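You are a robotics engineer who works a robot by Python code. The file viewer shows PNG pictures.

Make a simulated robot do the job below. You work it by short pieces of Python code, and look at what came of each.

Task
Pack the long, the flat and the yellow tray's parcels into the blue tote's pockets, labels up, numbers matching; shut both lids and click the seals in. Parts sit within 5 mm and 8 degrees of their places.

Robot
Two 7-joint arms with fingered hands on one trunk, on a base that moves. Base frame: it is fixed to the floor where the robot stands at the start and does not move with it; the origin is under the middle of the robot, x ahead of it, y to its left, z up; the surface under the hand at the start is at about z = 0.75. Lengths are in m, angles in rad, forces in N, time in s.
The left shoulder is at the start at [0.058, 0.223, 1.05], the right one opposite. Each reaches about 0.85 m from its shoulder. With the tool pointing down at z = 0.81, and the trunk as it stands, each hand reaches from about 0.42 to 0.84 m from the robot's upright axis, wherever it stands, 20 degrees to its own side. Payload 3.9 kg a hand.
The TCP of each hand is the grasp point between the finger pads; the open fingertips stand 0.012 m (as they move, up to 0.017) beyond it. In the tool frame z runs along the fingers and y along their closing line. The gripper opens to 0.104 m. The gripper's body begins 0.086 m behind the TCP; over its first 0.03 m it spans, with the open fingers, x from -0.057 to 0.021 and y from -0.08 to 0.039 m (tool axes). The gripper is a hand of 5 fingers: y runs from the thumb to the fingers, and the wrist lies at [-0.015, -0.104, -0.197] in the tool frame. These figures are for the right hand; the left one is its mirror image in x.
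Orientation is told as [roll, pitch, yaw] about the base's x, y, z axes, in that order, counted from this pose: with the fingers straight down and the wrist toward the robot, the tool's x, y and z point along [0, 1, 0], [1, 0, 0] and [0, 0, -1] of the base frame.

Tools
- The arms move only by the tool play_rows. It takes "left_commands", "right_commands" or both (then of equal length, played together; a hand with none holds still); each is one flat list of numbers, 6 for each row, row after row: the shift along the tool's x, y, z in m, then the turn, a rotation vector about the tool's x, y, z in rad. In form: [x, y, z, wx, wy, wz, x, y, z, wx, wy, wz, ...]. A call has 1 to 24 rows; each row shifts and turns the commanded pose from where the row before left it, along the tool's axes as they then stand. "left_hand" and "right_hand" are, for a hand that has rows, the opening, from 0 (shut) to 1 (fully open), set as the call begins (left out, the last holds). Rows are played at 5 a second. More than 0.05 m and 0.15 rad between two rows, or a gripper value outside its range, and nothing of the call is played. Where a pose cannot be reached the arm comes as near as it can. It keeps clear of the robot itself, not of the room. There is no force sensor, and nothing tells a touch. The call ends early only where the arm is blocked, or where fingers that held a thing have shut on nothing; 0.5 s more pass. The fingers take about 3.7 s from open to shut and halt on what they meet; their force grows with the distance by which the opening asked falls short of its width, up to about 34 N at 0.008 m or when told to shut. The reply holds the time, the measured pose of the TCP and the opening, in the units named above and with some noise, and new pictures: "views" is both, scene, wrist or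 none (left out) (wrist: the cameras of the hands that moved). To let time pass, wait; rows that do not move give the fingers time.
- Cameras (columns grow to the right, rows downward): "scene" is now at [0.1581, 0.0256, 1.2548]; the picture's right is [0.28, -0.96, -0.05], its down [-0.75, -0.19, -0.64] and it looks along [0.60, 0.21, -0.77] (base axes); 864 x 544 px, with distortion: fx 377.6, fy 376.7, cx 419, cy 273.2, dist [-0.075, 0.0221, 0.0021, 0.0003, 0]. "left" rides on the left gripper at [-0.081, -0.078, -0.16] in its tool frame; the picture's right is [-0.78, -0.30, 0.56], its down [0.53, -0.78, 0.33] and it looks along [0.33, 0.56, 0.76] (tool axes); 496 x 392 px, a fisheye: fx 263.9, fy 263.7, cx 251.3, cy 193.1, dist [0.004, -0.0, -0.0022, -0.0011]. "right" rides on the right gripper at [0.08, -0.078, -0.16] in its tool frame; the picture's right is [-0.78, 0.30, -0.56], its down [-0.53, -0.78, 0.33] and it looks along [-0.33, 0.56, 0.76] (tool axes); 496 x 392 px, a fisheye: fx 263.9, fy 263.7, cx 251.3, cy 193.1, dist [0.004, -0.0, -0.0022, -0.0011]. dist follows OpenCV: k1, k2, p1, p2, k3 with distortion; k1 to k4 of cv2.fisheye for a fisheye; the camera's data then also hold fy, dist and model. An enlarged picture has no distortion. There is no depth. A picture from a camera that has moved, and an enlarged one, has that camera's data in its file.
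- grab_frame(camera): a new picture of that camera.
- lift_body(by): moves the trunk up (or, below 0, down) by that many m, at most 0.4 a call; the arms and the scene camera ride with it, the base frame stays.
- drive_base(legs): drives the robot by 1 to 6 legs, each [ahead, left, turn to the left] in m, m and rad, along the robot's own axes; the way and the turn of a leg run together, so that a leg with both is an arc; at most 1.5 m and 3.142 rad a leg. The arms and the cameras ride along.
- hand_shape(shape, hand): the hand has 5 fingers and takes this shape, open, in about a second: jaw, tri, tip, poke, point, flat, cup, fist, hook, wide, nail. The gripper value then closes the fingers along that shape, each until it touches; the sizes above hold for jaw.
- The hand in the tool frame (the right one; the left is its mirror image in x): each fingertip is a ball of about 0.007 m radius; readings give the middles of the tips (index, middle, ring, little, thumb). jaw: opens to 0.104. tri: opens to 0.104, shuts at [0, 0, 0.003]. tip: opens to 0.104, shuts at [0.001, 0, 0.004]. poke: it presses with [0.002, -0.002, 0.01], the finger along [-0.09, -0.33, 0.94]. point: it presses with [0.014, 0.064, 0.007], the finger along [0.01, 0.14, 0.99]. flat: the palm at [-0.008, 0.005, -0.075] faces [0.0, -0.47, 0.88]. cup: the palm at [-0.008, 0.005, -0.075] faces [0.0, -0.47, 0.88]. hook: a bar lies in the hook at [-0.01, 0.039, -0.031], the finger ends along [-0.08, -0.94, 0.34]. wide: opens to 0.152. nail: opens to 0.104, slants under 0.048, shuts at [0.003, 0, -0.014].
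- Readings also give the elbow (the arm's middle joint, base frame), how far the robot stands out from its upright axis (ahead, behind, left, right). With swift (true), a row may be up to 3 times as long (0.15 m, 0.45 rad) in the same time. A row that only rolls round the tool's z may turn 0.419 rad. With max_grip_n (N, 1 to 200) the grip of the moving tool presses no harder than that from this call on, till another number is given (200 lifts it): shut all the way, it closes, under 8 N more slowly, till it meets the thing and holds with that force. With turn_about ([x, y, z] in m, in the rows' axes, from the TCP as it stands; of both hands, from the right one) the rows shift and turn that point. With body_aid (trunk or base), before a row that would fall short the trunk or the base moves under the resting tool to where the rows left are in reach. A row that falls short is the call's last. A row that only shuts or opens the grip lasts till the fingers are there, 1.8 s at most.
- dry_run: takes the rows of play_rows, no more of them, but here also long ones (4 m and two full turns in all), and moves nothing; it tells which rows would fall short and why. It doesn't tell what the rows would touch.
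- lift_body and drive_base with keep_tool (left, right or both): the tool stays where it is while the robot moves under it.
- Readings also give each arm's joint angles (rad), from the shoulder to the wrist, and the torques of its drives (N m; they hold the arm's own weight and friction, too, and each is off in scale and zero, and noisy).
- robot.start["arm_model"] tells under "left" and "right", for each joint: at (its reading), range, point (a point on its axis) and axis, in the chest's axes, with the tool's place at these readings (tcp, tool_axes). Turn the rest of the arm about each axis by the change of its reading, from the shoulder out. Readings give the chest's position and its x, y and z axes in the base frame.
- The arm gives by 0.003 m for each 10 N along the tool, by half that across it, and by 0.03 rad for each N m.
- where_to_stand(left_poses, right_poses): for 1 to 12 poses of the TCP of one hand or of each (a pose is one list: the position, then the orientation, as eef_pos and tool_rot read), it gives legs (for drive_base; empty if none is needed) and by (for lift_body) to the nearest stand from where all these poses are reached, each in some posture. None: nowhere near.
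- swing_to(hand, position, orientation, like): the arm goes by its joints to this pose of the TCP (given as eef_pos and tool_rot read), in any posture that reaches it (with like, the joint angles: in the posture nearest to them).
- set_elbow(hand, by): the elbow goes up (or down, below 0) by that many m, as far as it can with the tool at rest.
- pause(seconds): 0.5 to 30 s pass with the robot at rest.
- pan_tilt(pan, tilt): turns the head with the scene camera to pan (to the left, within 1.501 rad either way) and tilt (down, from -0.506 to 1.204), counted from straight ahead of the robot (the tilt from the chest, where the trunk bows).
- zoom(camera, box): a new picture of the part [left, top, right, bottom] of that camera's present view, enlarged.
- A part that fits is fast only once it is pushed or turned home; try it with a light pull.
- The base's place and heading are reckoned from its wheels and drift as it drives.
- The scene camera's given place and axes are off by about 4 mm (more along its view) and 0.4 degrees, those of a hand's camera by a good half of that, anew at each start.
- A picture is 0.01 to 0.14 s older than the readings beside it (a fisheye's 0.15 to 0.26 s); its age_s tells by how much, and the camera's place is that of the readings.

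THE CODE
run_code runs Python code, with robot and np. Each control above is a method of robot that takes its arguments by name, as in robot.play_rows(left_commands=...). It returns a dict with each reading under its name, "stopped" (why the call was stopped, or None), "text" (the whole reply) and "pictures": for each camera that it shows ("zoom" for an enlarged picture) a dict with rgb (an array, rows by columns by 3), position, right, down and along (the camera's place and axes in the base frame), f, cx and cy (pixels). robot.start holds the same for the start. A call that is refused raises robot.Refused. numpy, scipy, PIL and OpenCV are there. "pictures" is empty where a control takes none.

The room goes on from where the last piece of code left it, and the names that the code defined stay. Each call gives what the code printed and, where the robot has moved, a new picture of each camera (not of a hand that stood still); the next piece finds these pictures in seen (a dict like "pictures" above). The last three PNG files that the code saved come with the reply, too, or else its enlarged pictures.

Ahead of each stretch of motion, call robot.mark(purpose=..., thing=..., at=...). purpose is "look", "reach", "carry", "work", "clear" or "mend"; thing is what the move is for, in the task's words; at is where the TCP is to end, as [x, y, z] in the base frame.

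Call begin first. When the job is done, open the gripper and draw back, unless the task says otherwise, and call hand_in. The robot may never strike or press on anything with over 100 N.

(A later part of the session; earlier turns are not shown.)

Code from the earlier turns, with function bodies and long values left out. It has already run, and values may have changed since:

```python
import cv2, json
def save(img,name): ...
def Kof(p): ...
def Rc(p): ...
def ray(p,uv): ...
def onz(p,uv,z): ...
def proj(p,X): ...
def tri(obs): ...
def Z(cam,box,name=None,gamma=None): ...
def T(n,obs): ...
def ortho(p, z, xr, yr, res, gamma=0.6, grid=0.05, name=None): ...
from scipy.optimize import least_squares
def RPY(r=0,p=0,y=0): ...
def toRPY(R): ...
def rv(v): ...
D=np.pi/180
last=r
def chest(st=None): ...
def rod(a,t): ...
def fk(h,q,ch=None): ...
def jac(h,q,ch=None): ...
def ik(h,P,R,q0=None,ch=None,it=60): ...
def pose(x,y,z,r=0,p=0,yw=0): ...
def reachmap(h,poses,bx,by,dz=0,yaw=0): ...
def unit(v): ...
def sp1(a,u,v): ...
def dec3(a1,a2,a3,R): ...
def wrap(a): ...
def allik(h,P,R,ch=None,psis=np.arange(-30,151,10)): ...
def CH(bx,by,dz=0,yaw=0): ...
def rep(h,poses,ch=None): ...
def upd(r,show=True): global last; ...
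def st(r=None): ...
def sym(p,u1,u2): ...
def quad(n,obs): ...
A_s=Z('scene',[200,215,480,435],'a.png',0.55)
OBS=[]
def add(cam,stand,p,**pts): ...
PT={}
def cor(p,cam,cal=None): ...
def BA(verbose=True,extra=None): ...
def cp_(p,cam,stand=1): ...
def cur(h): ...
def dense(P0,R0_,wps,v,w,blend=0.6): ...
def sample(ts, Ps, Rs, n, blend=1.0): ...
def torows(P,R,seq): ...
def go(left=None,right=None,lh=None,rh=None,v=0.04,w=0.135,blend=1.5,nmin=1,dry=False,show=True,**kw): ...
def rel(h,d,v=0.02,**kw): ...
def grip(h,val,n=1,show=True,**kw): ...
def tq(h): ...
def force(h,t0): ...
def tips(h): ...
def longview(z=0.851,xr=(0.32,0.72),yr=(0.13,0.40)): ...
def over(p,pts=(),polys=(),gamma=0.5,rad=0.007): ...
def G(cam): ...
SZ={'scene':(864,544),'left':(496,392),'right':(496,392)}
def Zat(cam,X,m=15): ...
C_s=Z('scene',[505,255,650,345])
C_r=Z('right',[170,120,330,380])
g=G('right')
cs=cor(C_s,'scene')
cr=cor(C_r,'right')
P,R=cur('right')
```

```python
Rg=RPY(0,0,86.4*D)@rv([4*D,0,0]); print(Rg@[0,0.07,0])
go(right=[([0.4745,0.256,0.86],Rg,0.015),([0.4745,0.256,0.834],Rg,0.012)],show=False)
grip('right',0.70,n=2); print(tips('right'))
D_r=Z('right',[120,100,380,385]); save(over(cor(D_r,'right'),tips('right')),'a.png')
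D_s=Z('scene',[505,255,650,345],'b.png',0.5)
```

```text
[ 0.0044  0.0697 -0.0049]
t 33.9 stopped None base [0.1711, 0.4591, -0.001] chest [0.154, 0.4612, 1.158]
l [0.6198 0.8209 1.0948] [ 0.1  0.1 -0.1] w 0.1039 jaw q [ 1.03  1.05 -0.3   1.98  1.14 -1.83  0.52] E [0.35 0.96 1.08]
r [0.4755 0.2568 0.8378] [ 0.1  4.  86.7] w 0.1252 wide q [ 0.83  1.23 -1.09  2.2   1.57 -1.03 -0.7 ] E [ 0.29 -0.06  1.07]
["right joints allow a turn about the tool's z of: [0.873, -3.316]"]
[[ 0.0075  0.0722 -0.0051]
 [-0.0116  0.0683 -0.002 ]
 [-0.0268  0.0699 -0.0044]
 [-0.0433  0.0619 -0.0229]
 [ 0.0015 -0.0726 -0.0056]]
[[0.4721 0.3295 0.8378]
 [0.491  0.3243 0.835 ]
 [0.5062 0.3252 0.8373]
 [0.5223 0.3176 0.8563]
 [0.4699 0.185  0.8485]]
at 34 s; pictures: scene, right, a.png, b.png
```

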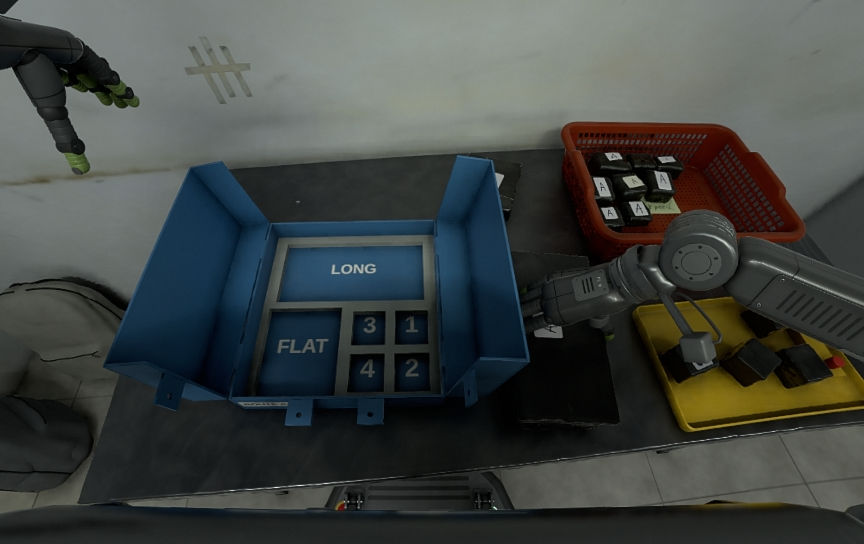

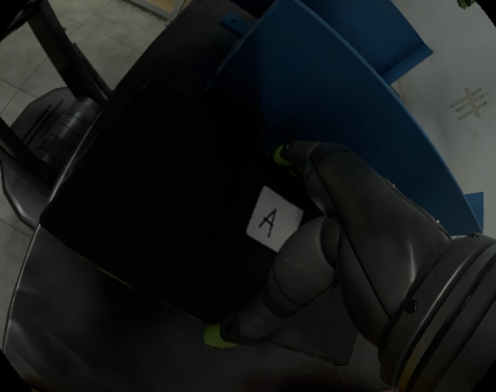

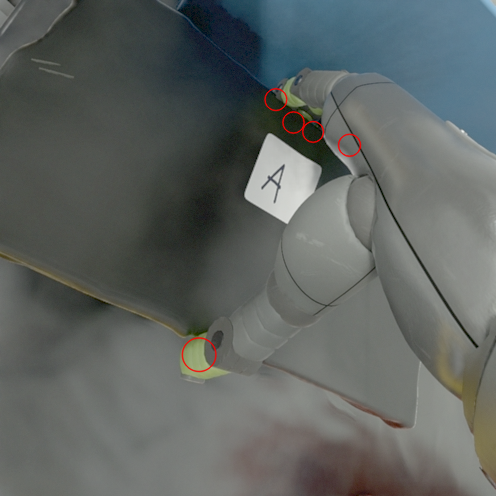

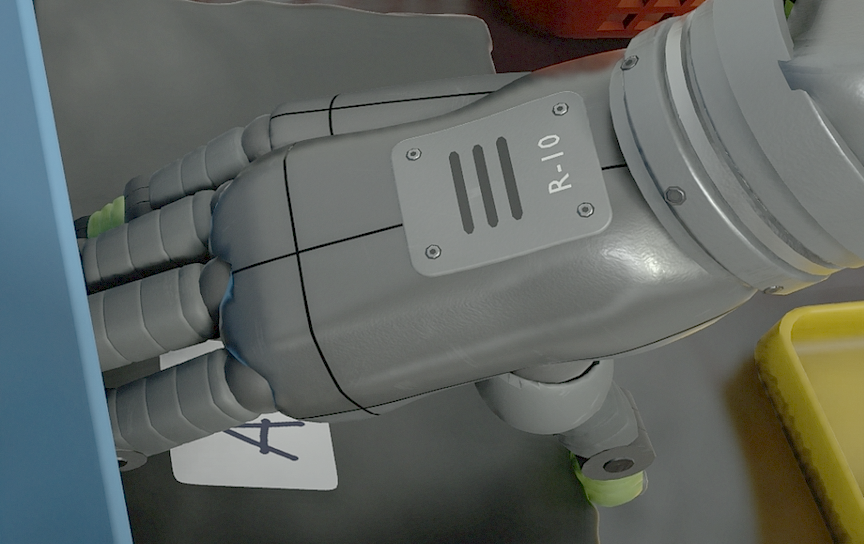

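```python
robot.mark(purpose='carry',thing='long parcel',at=[0.63,0.584,0.84])
t0=tq('right')
rel('right',[0,-0.003,0.028],v=0.006); print(force('right',t0)); print(last['right_fingertips'])
E_r=Z('right',[120,100,380,385]); save(np.hstack([over(D_r),over(E_r)]),'a.png')
E_s=Z('scene',[505,255,650,345],'b.png',0.5)
```

```text
t 35.8 stopped None base [0.1711, 0.4591, 0.001] chest [0.1546, 0.4612, 1.1579]
l [0.6203 0.8209 1.0946] [ 0.1  0.1 -0.1] w 0.1039 jaw q [ 1.03  1.05 -0.3   1.98  1.14 -1.83  0.52] E [0.35 0.96 1.08]
r [0.4752 0.2548 0.8621] [ 0.2  3.9 86.6] w 0.1232 wide q [ 0.87  1.25 -1.05  2.23  1.62 -1.07 -0.68] E [ 0.29 -0.06  1.08]
["right joints allow a turn about the tool's z of: [0.698, -3.142]"]
[ 0.2 -1.3  6.9]
[[0.0071, 0.0695, -0.0044], [-0.011, 0.0671, -0.0005], [-0.0274, 0.0688, -0.0056], [-0.0422, 0.0602, -0.0212], [-0.0003, -0.0718, -0.0052]]
at 36 s; pictures: scene, right, a.png, b.png
```

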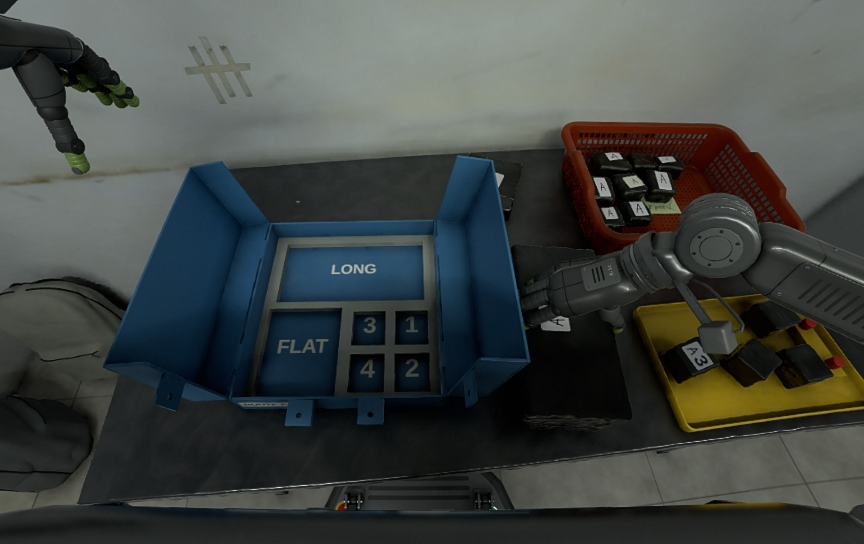

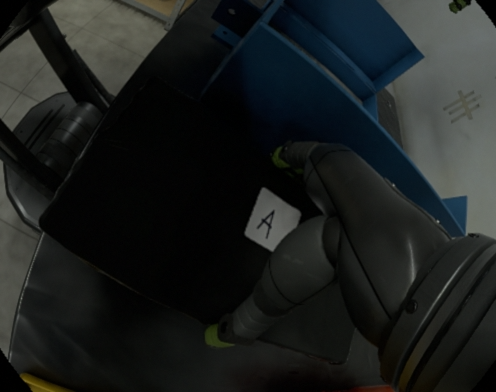

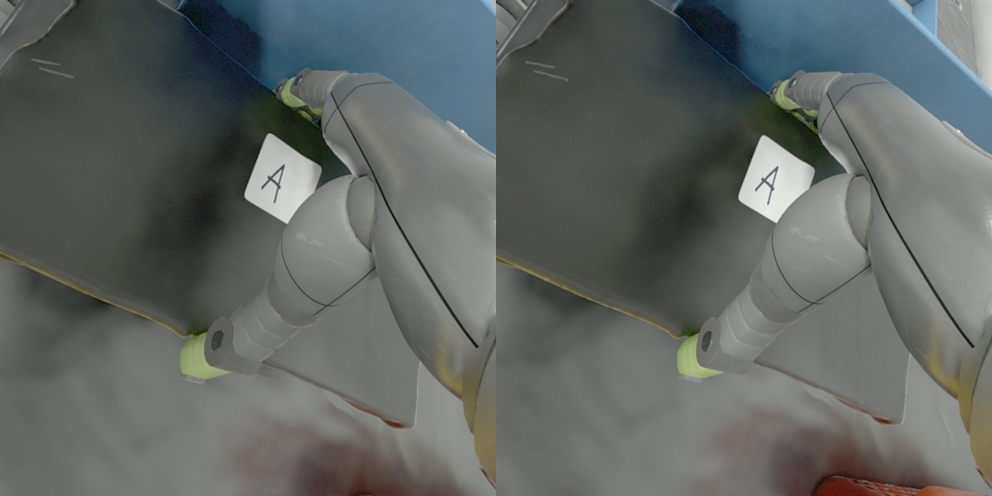

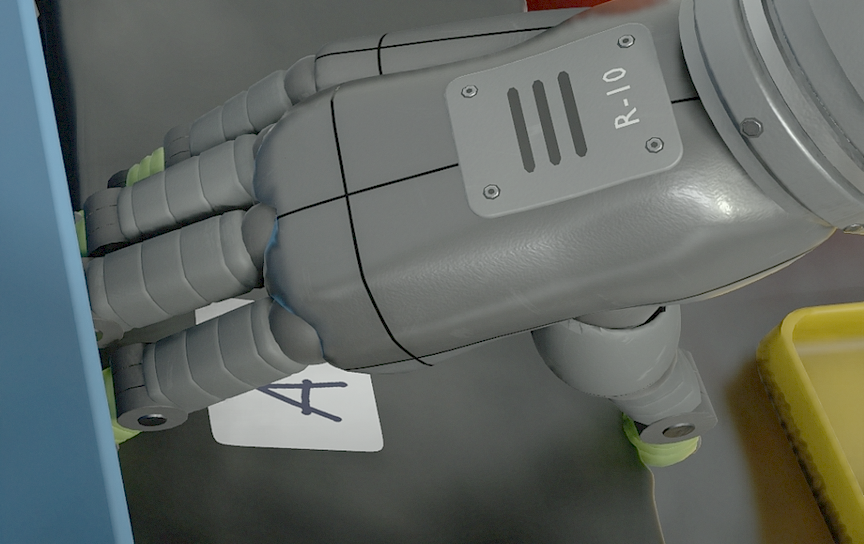

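```python
rel('right',[0.005,-0.015,0.02],v=0.006); print(force('right',t0)); print(last['right_fingertips'])
import time; time.sleep(1.5)
F_r=Z('right',[120,100,380,385]); save(np.hstack([over(E_r),over(F_r)]),'a.png')
def blob(p,seed,thr=0.55):
    g=p['rgb'].astype(float).min(2); ref=np.percentile(g[seed[1]-12:seed[1]+12,seed[0]-12:seed[0]+12],80); m=(g>thr*ref).astype(np.uint8)
    cs,_=cv2.findContours(m,cv2.RETR_EXTERNAL,cv2.CHAIN_APPROX_NONE)
    c=[c for c in cs if cv2.pointPolygonTest(c,(float(seed[0]),float(seed[1])),False)>=0][0]; return c[:,0].astype(float)
def shift(p1,p2,box):
    a=p1['rgb'][box[1]:box[3],box[0]:box[2]].mean(2).astype(np.float32);b=p2['rgb'][box[1]:box[3],box[0]:box[2]].mean(2).astype(np.float32)
    return np.round(cv2.phaseCorrelate(a,b,cv2.createHanningWindow(a.shape[::-1],cv2.CV_32F))[0],2)
for p1,p2 in((D_r,E_r),(E_r,F_r)): print(shift(p1,p2,(230,120,295,210)),shift(p1,p2,(0,30,100,100)))
```

```text
t 37.5 stopped None base [0.1711, 0.4591, 0.001] chest [0.1547, 0.4611, 1.1579]
l [0.6204 0.8208 1.0946] [ 0.1  0.1 -0.1] w 0.1039 jaw q [ 1.03  1.05 -0.3   1.98  1.14 -1.83  0.52] E [0.35 0.96 1.08]
r [0.4804 0.2404 0.8821] [ 0.2  3.9 86.6] w 0.1184 wide q [ 0.9   1.29 -1.02  2.22  1.71 -1.11 -0.72] E [ 0.28 -0.07  1.09]
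["right joints allow a turn about the tool's z of: [0.698, -3.142]"]
[-0.3 -2.5  8. ]
[[0.0051, 0.0668, -0.0028], [-0.0112, 0.0662, 0.0006], [-0.027, 0.0669, -0.0039], [-0.0423, 0.0587, -0.02], [0.0007, -0.0732, -0.0044]]
[-2.22  1.74] [-1.49  2.47]
[-0.9   2.51] [-0.65  0.75]
at 38 s; pictures: scene, right, a.png
```

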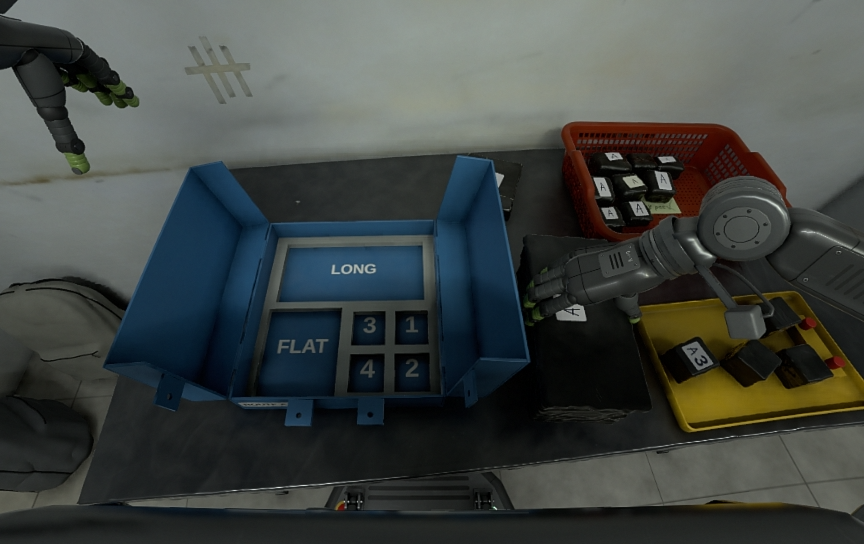

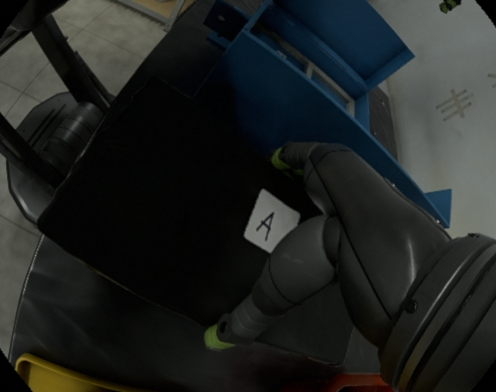

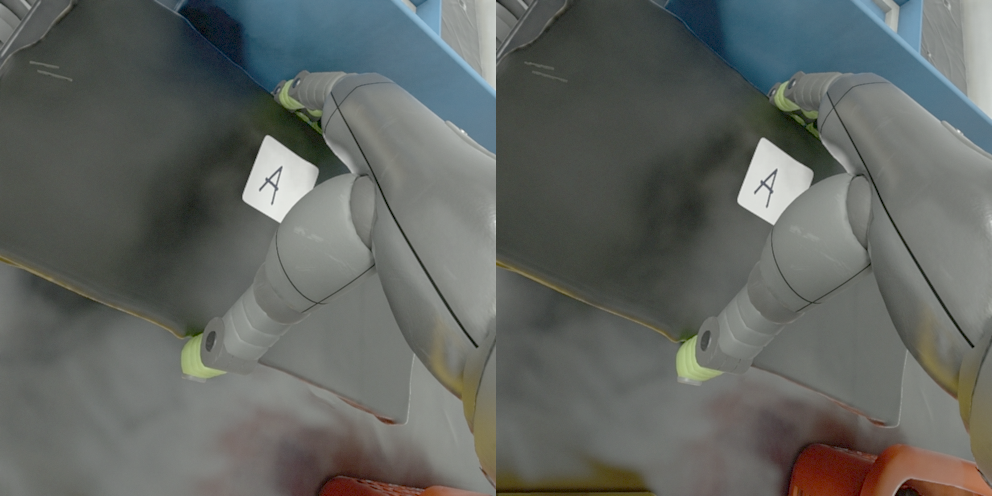

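```python
upd(robot.pause(seconds=2.0)); print(last['right_fingertips'])
G_r=Z('right',[120,100,380,385]); save(np.hstack([over(F_r),over(G_r)]),'a.png')
print(shift(F_r,G_r,(230,120,295,210)),shift(F_r,G_r,(0,30,100,100)))
b=Z('right',[185,300,265,365],'b.png',0.4); c=Z('scene',[515,260,655,340],'c.png',0.45)
Rl=RPY(0,0,1.15*D)@rv([4*D,0,0])
def RL(y): return RPY(0,0,y*D)@rv([4*D,0,0])
WPL=[([0.50,0.235,1.0],RL(85)),([0.54,0.25,1.11],RL(80)),([0.60,0.44,1.12],RL(30)),([0.625,0.584,1.10],RL(1.15)),([0.63,0.584,0.93],RL(1.15))]
go(right=WPL,dry=True)
```

```text
t 39.5 stopped None base [0.1711, 0.4591, 0.001] chest [0.1546, 0.4611, 1.1579]
l [0.6203 0.8208 1.0946] [ 0.1  0.1 -0.1] w 0.1039 jaw q [ 1.03  1.05 -0.3   1.98  1.14 -1.83  0.52] E [0.35 0.96 1.08]
r [0.4799 0.2405 0.882 ] [ 0.2  3.9 86.6] w 0.1193 wide q [ 0.9   1.29 -1.02  2.22  1.71 -1.11 -0.72] E [ 0.28 -0.07  1.09]
[[0.0072, 0.0669, -0.0029], [-0.0109, 0.0657, -0.0013], [-0.0268, 0.068, -0.0046], [-0.0432, 0.0603, -0.0212], [0.0007, -0.0732, -0.0044]]
[-0.67 -0.58] [-1.09  0.47]
DRY 22 every row is in reach
right fingertips at the last pose, as now bent (base frame): [[0.697, 0.591, 0.93], [0.696, 0.573, 0.928], [0.698, 0.557, 0.932], [0.692, 0.541, 0.948], [0.557, 0.582, 0.941]]
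at 40 s; pictures: scene, a.png, b.png, c.png
```

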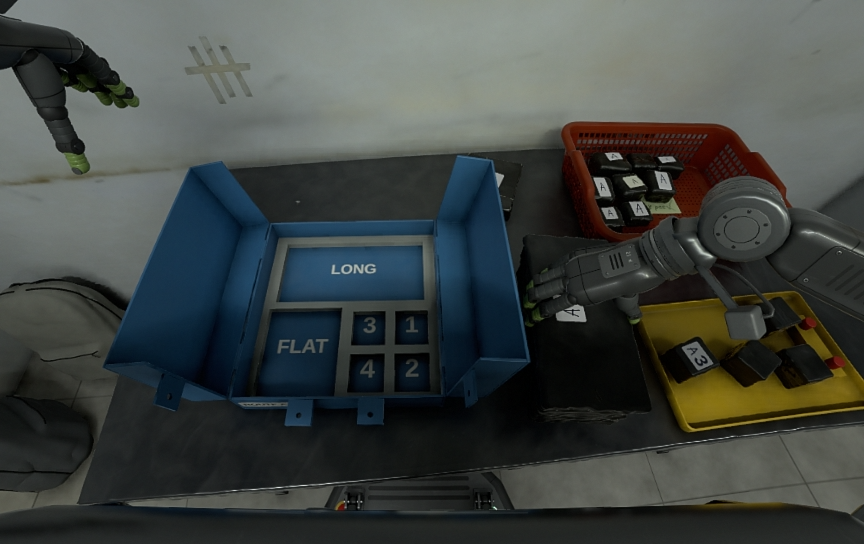

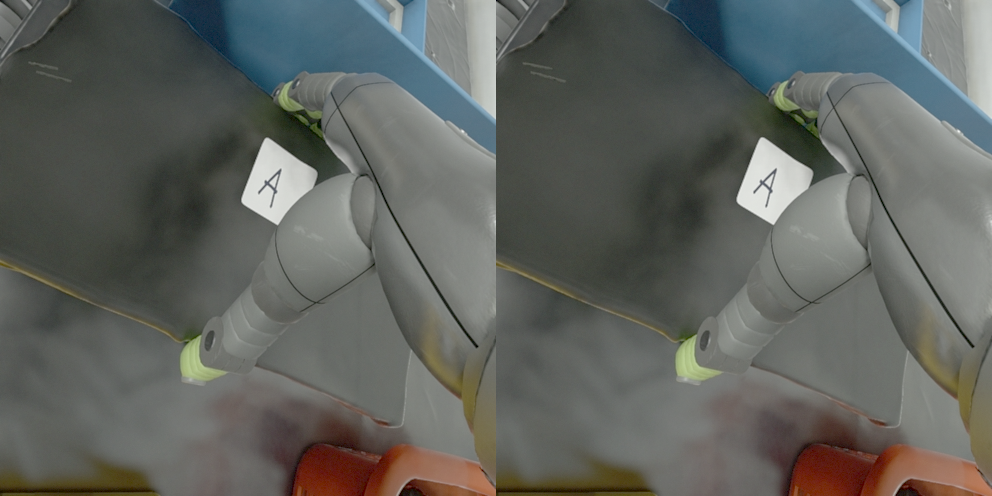

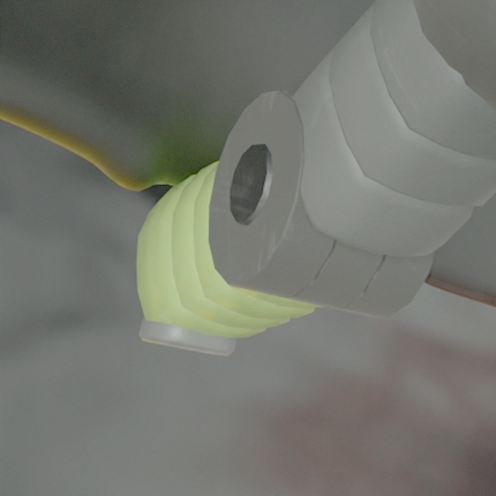

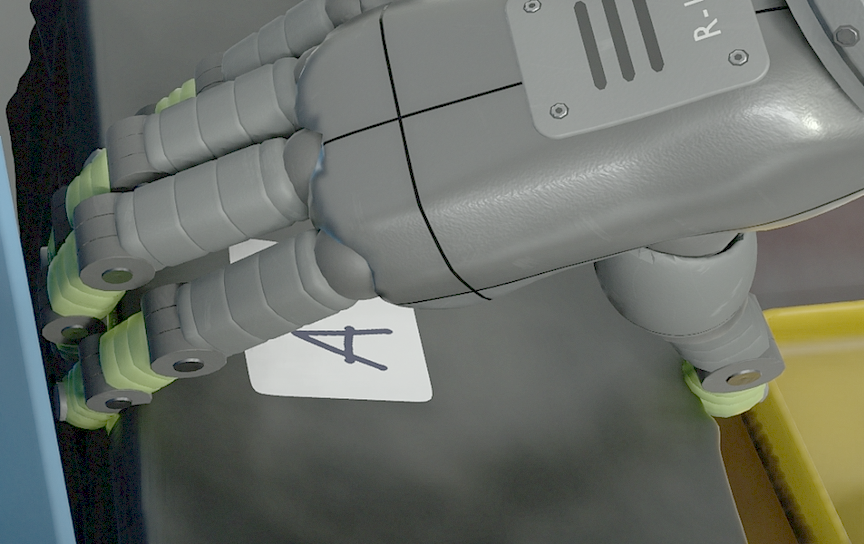

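```python
def shift(p1,p2,box):
    a=p1['rgb'][box[1]:box[3],box[0]:box[2]].mean(2).astype(np.float32);b=p2['rgb'][box[1]:box[3],box[0]:box[2]].mean(2).astype(np.float32)
    try: return cv2.findTransformECC(a,b,np.eye(2,3,dtype=np.float32),cv2.MOTION_TRANSLATION,(3,100,1e-6),None,5)[1][:,2].round(2)
    except Exception as e: return None
s=shift(F_r,G_r,(230,120,290,205)); print(s)
if np.abs(s).max()<1.0:
    WPL=[([0.50,0.235,1.0],RL(85)),([0.54,0.245,1.10],RL(80)),([0.59,0.40,1.11],RL(38)),([0.615,0.545,1.095],RL(3)),([0.63,0.584,0.98],RL(1.15)),([0.632,0.584,0.915],RL(1.15),0.025)]
    go(right=WPL,blend=2.5)
    H_r=Z('right',[120,100,380,385]); print(shift(G_r,H_r,(230,120,290,205)),last['right_fingertips'])
    H_s=Z('scene',[200,150,480,350],'a.png',0.45); H_l=Z('left',[350,80,496,300],'b.png',0.45); save(over(G('right'),gamma=0.4),'c.png')
```

```text
[-0.67 -0.46]
t 45.2 stopped None base [0.1711, 0.4591, 0.001] chest [0.1547, 0.4643, 1.1599]
l [0.6209 0.8213 1.094 ] [ 0.   0.1 -0.1] w 0.1039 jaw q [ 1.03  1.05 -0.3   1.98  1.14 -1.83  0.52] E [0.34 0.96 1.08]
r [0.6324 0.5821 0.9172] [-0.1  4.2  1.2] w 0.1191 wide q [ 1.55 -0.01 -1.6   1.56  0.93 -1.53  1.57] E [0.52 0.26 1.13]
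["right joints allow a turn about the tool's z of: [1.047, -2.618]"]
[0.3  1.05] [[0.0072, 0.0669, -0.0029], [-0.0109, 0.0657, -0.0013], [-0.029, 0.0679, -0.0051], [-0.042, 0.0579, -0.02], [0.0007, -0.0732, -0.0044]]
at 45 s; pictures: scene, right, a.png, b.png, c.png
```

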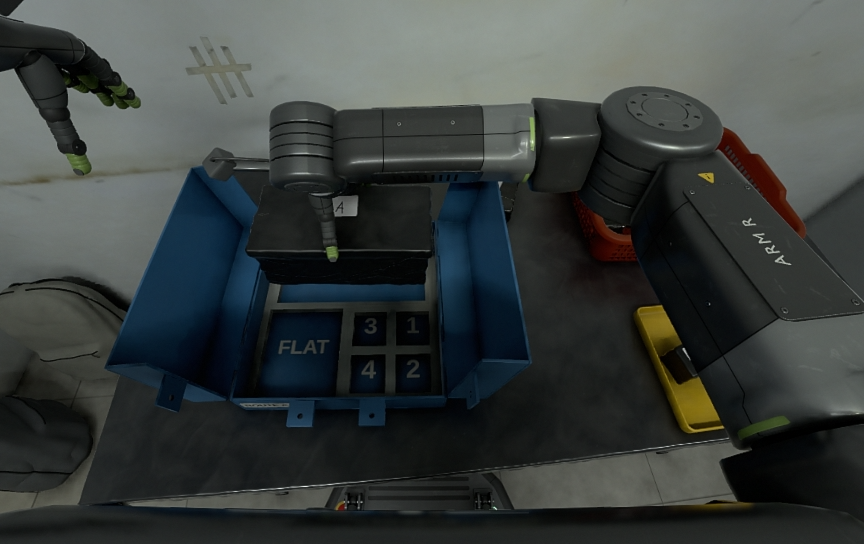

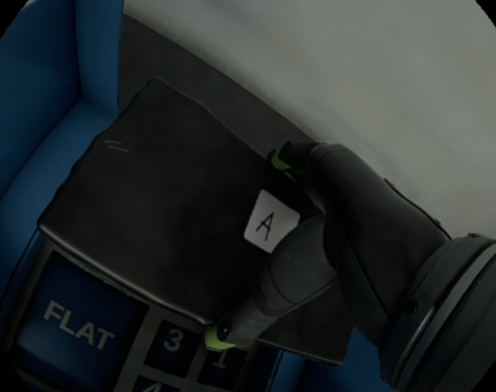

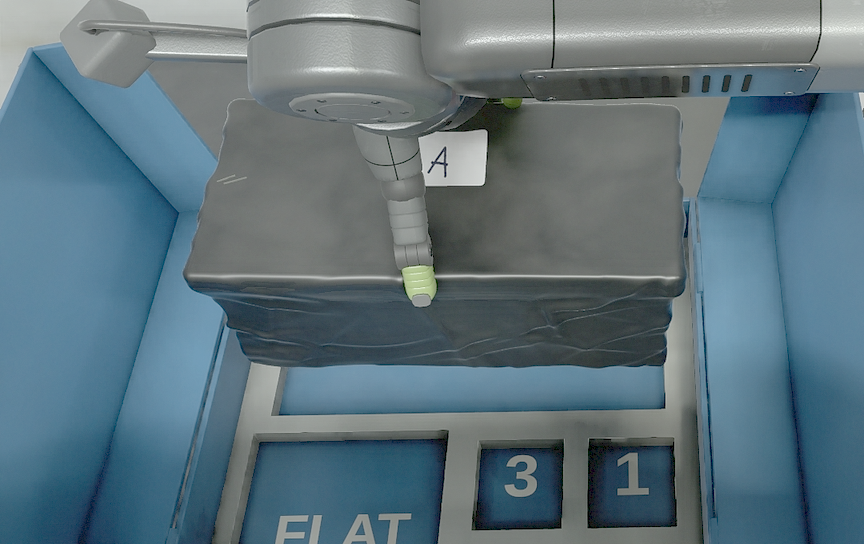

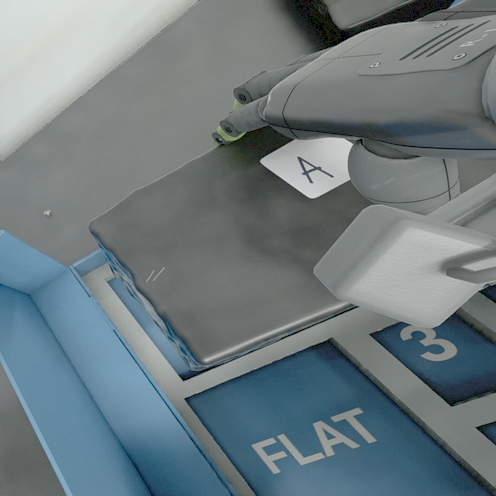

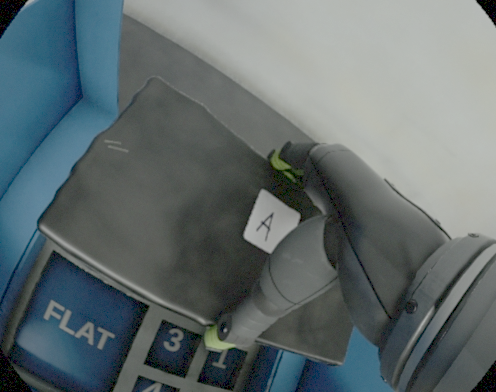

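```python
def reg(p,cam,sp=0.003,sr=0.004,**pts):
    p0=cor(p,cam); X=np.array([PT[k] for k in pts]); U=np.array(list(pts.values()),float)
    def mk(x): return cor(p0,'c',{'c':x})
    s=least_squares(lambda x:np.r_[(proj(mk(x),X)-U).ravel()/1.0,x[:3]/sp,x[3:]/sr],np.zeros(6),x_scale=0.01)
    print('reg',cam,'pre',(proj(p0,X)-U).mean(0).round(1),'rms',np.sqrt(((proj(mk(s.x),X)-U)**2).mean()).round(2)); return mk(s.x)
As=cor(A_s,'scene')
for o in OBS:
    if o[3] is A_s and o[0][0] in 'LFp': PT[o[0]]=onz(As,o[4],0.7665)
def rect(c,a,b,yaw,z): 
    return np.array([[c[0],c[1],z]+rv([0,0,yaw*D])@[sx*a/2,sy*b/2,0] for sx,sy in((-1,1),(1,1),(1,-1),(-1,-1))])
Lc=np.mean([PT[k] for k in('Lfl','Lfr','Lnl','Lnr')],0); print(Lc,[PT[k] for k in('Lfl','Lfr','Lnl','Lnr')])
hs=reg(H_s,'scene',Lnl=(271,415),Lnr=(665,408),Ffl=(252,434),Ffr=(448,430),p3fl=(478,441),p1fr=(675,437),p3nl=(472,531),p1nr=(678,527))
hl=reg(H_l,'left',Lnl=(182,380),Lfl=(106,279),Ffl=(184,399),Ffr=(331,337),p3fl=(369,333),p3nl=(450,406))
T('scr',[(hs,(232,179.5)),(hl,(155,275.5))]); T('Atop',[(hs,(446,147)),(hl,(298,156))])
ims=[ortho(q,z,(0.54,0.72),(0.43,0.74),0.0005,gamma=0.45,grid=0.01) for q,z in((hs,0.928),(hs,0.830),(hl,0.928),(hl,0.830))]
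def drawo(im,X,xr,yr,res,col=(255,255,0)):
    cv2.polylines(im,[np.round(np.c_[(yr[1]-X[:,1]),(xr[1]-X[:,0])]/res*8).astype(np.int32)],True,col,1,cv2.LINE_AA,3); return im
ims=[drawo(ortho(q,z,(0.54,0.72),(0.43,0.74),0.0005,gamma=0.45,grid=0),np.array([PT[k] for k in('Lfl','Lfr','Lnr','Lnl')]),(0.54,0.72),(0.43,0.74),0.0005) for q,z in((hs,0.928),(hs,0.830),(hl,0.928),(hl,0.830))]
save(np.vstack([np.hstack(ims[:2]),np.hstack(ims[2:])]),'a.png')
```

```text
[0.6354 0.5833 0.7665] [array([0.6977, 0.7155, 0.7665]), array([0.7009, 0.4533, 0.7665]), array([0.5694, 0.7124, 0.7665]), array([0.5737, 0.452 , 0.7665])]
reg scene pre [0.5 0.2] rms 0.39
reg left pre [1.9 2.1] rms 0.92
scr [0.6303 0.6947 0.9298] [0.0007 0.0007]
Atop [0.6582 0.5786 0.9269] [0.0005 0.0005]
at 45 s; pictures: a.png
```

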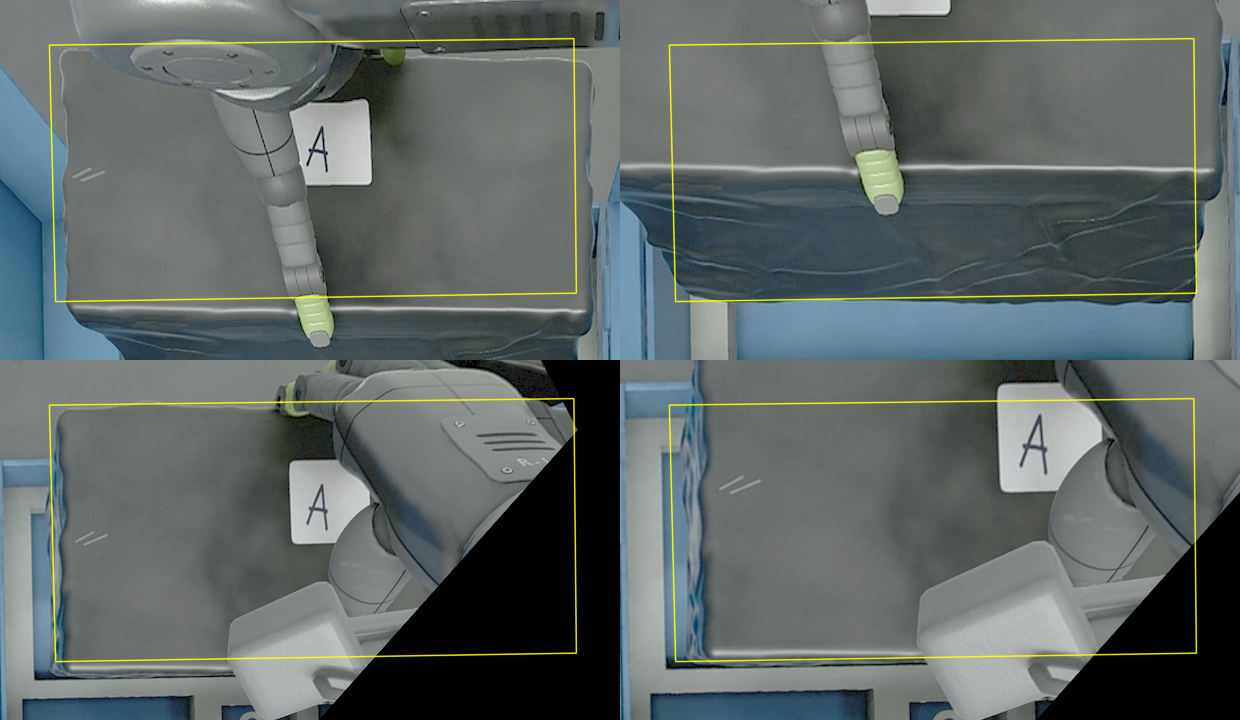

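```python
hr=reg(G('right'),'right',Ffl=(52,250),Ffr=(150,304),p3nl=(142,366),p3nr=(185,378),p1nl=(196,381))
def boxfit(obs,c0,dims,yaw0=0,sd=0.002):
    def f(x):
        R=rv(x[3:6])@rv([0,0,yaw0*D]); out=[]
        for p,s,u in obs:
            X=x[:3]+R@(np.array(s)*x[6:9]/2); d=ray(p,u)[0]; v=X-p['position']; out.append((v-d*(v@d))/0.001)
        return np.r_[np.ravel(out),(x[6:9]-dims)/sd]
    s=least_squares(f,np.r_[c0,0,0,0,dims],x_scale=0.01); print('c',s.x[:3],'rot',(s.x[3:6]/D).round(2),'dims',s.x[6:],'res',np.linalg.norm(s.fun[:-3].reshape(-1,3),axis=1).round(1)); return s.x
x=boxfit([(hs,(-1,1,1),(182,280)),(hs,(-1,-1,1),(686,283)),(hs,(1,1,1),(227,99)),(hs,(1,-1,1),(680,105)),(hs,(-1,1,-1),(247,366)),(hs,(-1,-1,-1),(666,366)),
 (hl,(1,1,1),(87,224)),(hl,(-1,1,1),(200,368)),(hr,(1,1,1),(157,74)),(hr,(-1,1,1),(37,229)),(hr,(-1,-1,1),(345,366))],[0.63,0.58,0.88],np.array([0.261,0.127,0.098]))
print(cur('right')[0])
```

```text
reg right pre [-0.5 -2.2] rms 0.88
c [0.6378 0.5813 0.8757] rot [ 1.77 15.02  2.84] dims [0.1774 0.2472 0.0744] res [ 1.  11.  21.3 20.4 15.3  3.5 15.3 13.3  9.7  8.5  0.6]
[0.6324 0.5821 0.9172]
at 45 s; pictures: none, as the robot has not moved
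```

```python
x=boxfit([(hs,(-1,1,1),(182,280)),(hs,(-1,-1,1),(686,283)),(hs,(1,1,1),(227,99)),(hs,(1,-1,1),(680,105)),(hs,(-1,1,-1),(247,366)),(hs,(-1,-1,-1),(666,366)),
 (hl,(1,1,1),(87,224)),(hl,(-1,1,1),(200,368)),(hr,(1,1,1),(157,74)),(hr,(-1,1,1),(37,229)),(hr,(-1,-1,1),(345,366))],[0.63,0.58,0.88],np.array([0.127,0.261,0.098]))
```

```text
c [0.6315 0.5776 0.878 ] rot [ 1.38 -3.13  0.42] dims [0.1261 0.2625 0.0988] res [0.4 1.8 1.5 2.8 1.8 5.  2.8 2.8 2.3 1.9 3.4]
at 45 s; pictures: none, as the robot has not moved
```

```python
def moveobj(h,c,c2,drot):
    P,R=cur(h); dR=rv(np.array(drot)*D); return np.array(c2)+dR@(P-np.array(c)),dR@R
Pn,Rn=moveobj('right',[0.631,0.578,0.878],[0.6354,0.5833,0.773+0.05],[-1.4,1.6,0.8])
go(right=[(Pn+[0,0,0.03],Rn,0.012),(Pn,Rn,0.01)])
H_s=Z('scene',[230,190,470,345],'a.png',0.45); H_l=Z('left',[365,130,496,300],'b.png',0.45); H_r=Z('right',[10,170,270,392],'c.png',0.4)
```

```text
t 47.0 stopped None base [0.1711, 0.4591, 0.001] chest [0.1546, 0.4644, 1.1602]
l [0.6207 0.8212 1.094 ] [ 0.   0.1 -0.1] w 0.1039 jaw q [ 1.03  1.05 -0.3   1.98  1.14 -1.83  0.52] E [0.34 0.96 1.08]
r [0.6381 0.5884 0.8616] [-1.3  5.3  1.9] w 0.1191 wide q [ 1.42 -0.05 -1.61  1.45  0.82 -1.49  1.51] E [0.51 0.27 1.09]
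["right joints allow a turn about the tool's z of: [0.873, -2.269]"]
at 47 s; pictures: scene, right, a.png, b.png, c.png
```

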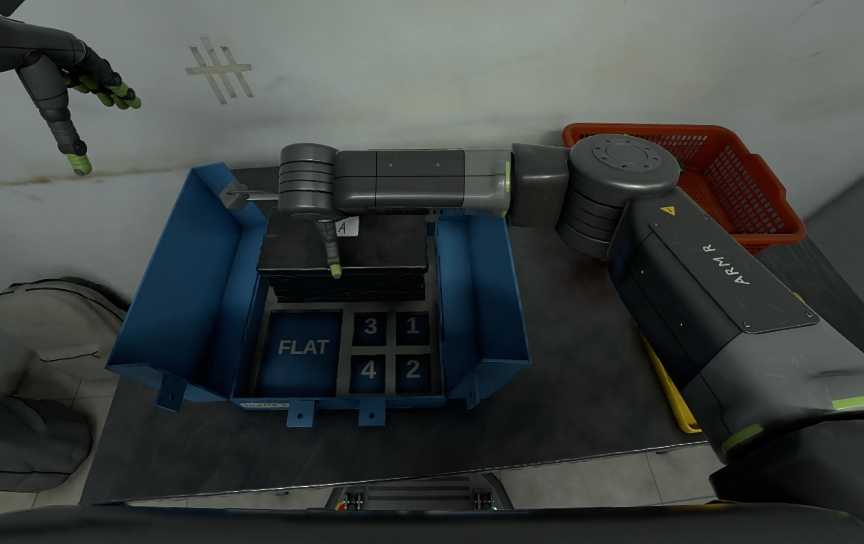

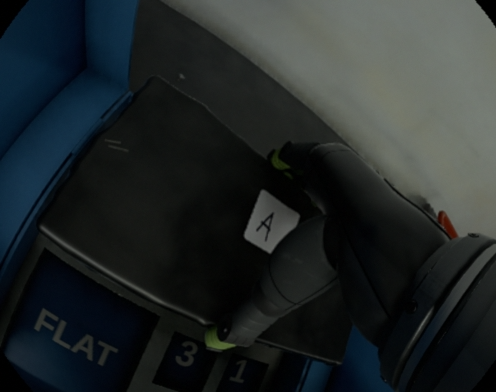

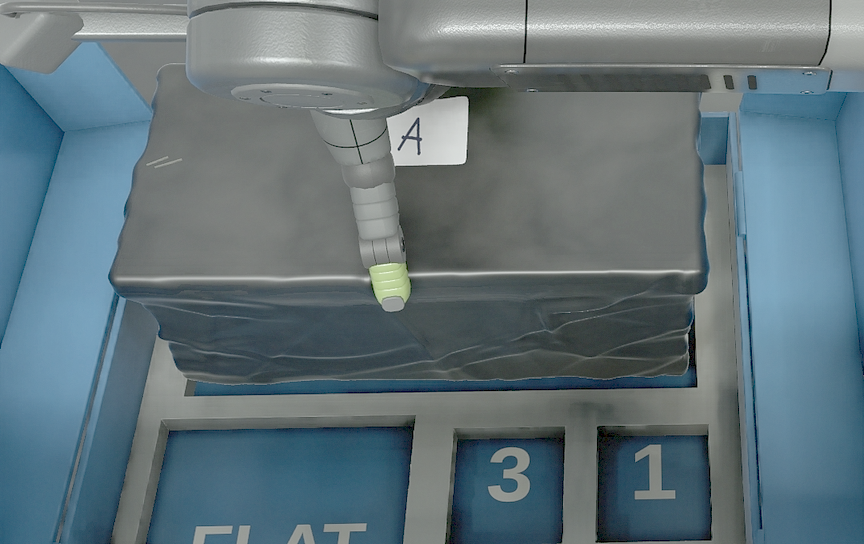

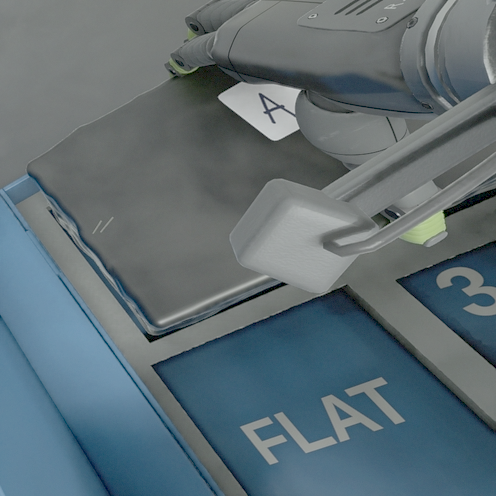

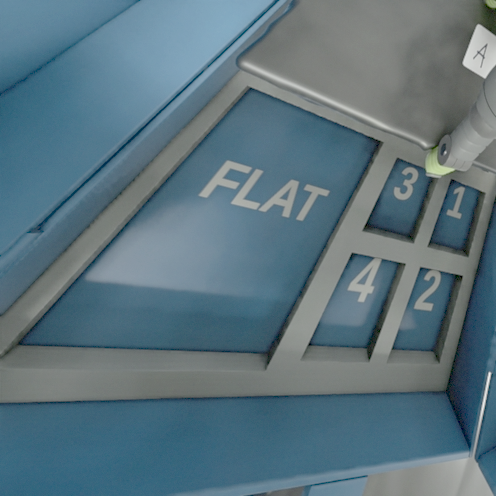

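```python
t0=tq('right')
rel('right',[-0.0005,-0.001,-0.0195],v=0.005); print(force('right',t0),last['right_fingertips'])
H_s=Z('scene',[230,190,470,345],'a.png',0.45); H_l=Z('left',[365,130,496,300],'b.png',0.45)
I_r=Z('right',[120,100,380,385]); print(shift(G_r,I_r,(230,120,290,205)))
```

```text
t 48.5 stopped None base [0.1711, 0.4591, 0.001] chest [0.1549, 0.4655, 1.1604]
l [0.6198 0.8215 1.0942] [ 0.   0.1 -0.1] w 0.1039 jaw q [ 1.03  1.05 -0.3   1.98  1.14 -1.83  0.52] E [0.34 0.96 1.08]
r [0.6372 0.5899 0.8444] [-1.7  5.   1.9] w 0.1191 wide q [ 1.39 -0.05 -1.64  1.44  0.79 -1.47  1.52] E [0.51 0.27 1.08]
["right joints allow a turn about the tool's z of: [0.873, -2.269]"]
[ 0.3 -0.8 -4.6] [[0.007, 0.0662, -0.0022], [-0.0109, 0.0657, -0.0013], [-0.0272, 0.0682, -0.0059], [-0.0429, 0.0573, -0.0202], [0.0007, -0.0732, -0.0044]]
[-0.53  0.94]
at 48 s; pictures: scene, right, a.png, b.png
```

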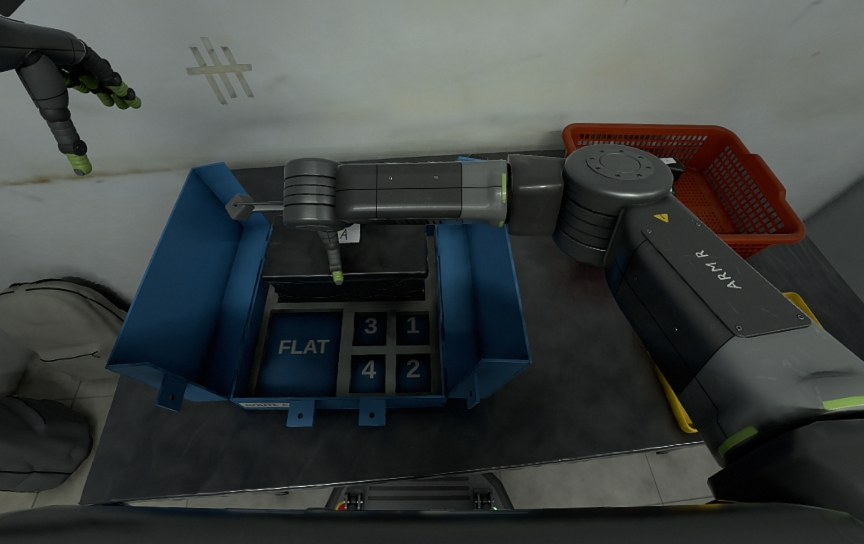

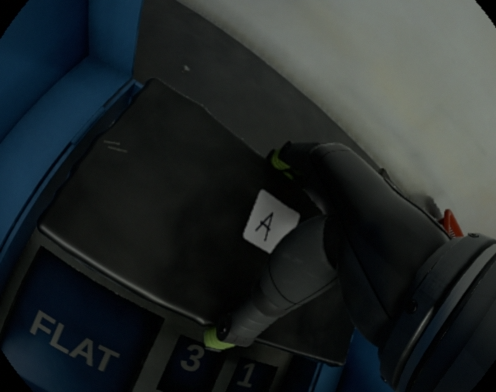

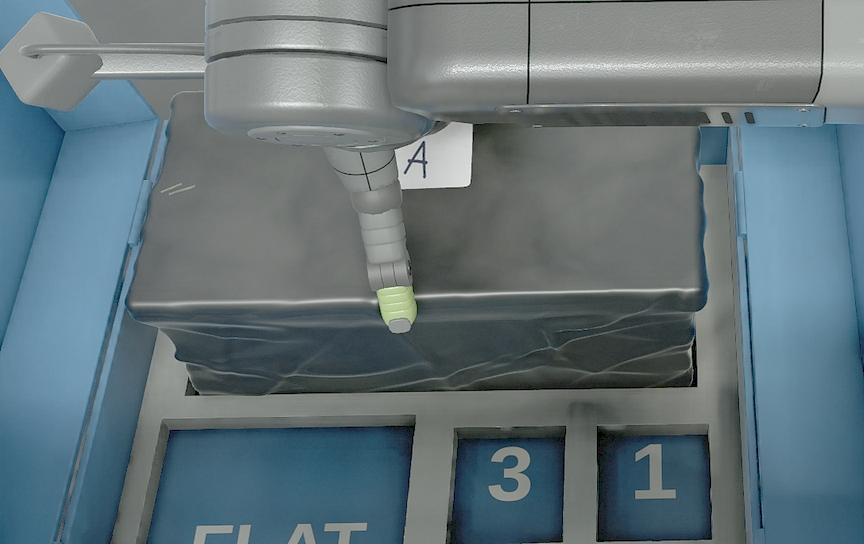

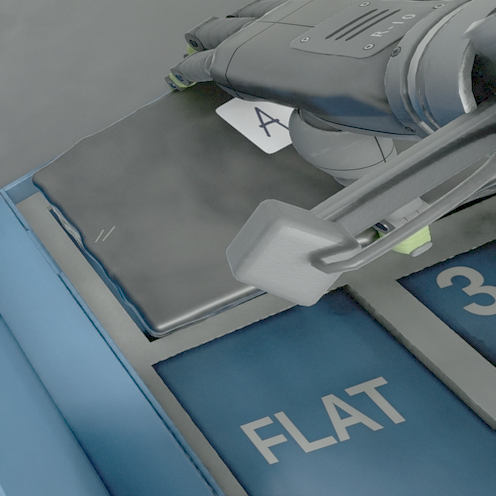

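```python
P,R=cur('right')
pts=P+np.array([[0.006,0.066,0],[0.01,0.06,-0.06],[-0.03,0.07,0]])@R.T
J_l=Zat('left',pts,12); J_r=Zat('right',pts,15)
def toolplane(p,h,x0,yr,zr,res=0.0002,gamma=0.45,grid=0.01):
    P,R=cur(h); ys=np.arange(yr[0],yr[1],res); zs=np.arange(zr[0],zr[1],res); Zz,Y=np.meshgrid(zs,ys,indexing='ij')
    X=P+np.c_[np.full(Y.size,x0),Y.ravel(),Zz.ravel()]@R.T; u=proj(p,X).astype(np.float32).reshape(len(zs),len(ys),2)
    im=cv2.remap(np.ascontiguousarray(p['rgb']).astype(np.uint8),u[...,0],u[...,1],cv2.INTER_CUBIC); im=(255*(im/255.)**gamma).astype(np.uint8).copy(); ov=im.copy()
    for y in np.arange(np.ceil(yr[0]/grid)*grid,yr[1],grid):
        c=int(round((y-yr[0])/res)); cv2.line(ov,(c,0),(c,2000),(0,255,255),1); cv2.putText(ov,f'{y*1000:.0f}',(c+2,12),0,0.4,(255,0,0),1)
    for z in np.arange(np.ceil(zr[0]/grid)*grid,zr[1],grid):
        c=int(round((z-zr[0])/res)); cv2.line(ov,(0,c),(2000,c),(0,255,255),1); cv2.putText(ov,f'{z*1000:.0f}',(2,c-2),0,0.4,(255,0,0),1)
    return cv2.addWeighted(ov,0.5,im,0.5,0)
save(np.hstack([toolplane(cor(J_l,'left'),'right',0.013,(0.02,0.10),(-0.08,0.02)),toolplane(cor(J_r,'right'),'right',0.013,(0.02,0.10),(-0.08,0.02))]),'a.png')
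K_l=Z('left',[395,240,496,385],'b.png',0.45)
ortho(cor(K_l,'left'),0.7665,(0.38,0.58),(0.57,0.77),0.0003,gamma=0.45,grid=0.01,name='c.png');
```

```text
at 48 s; pictures: a.png, b.png, c.png
```

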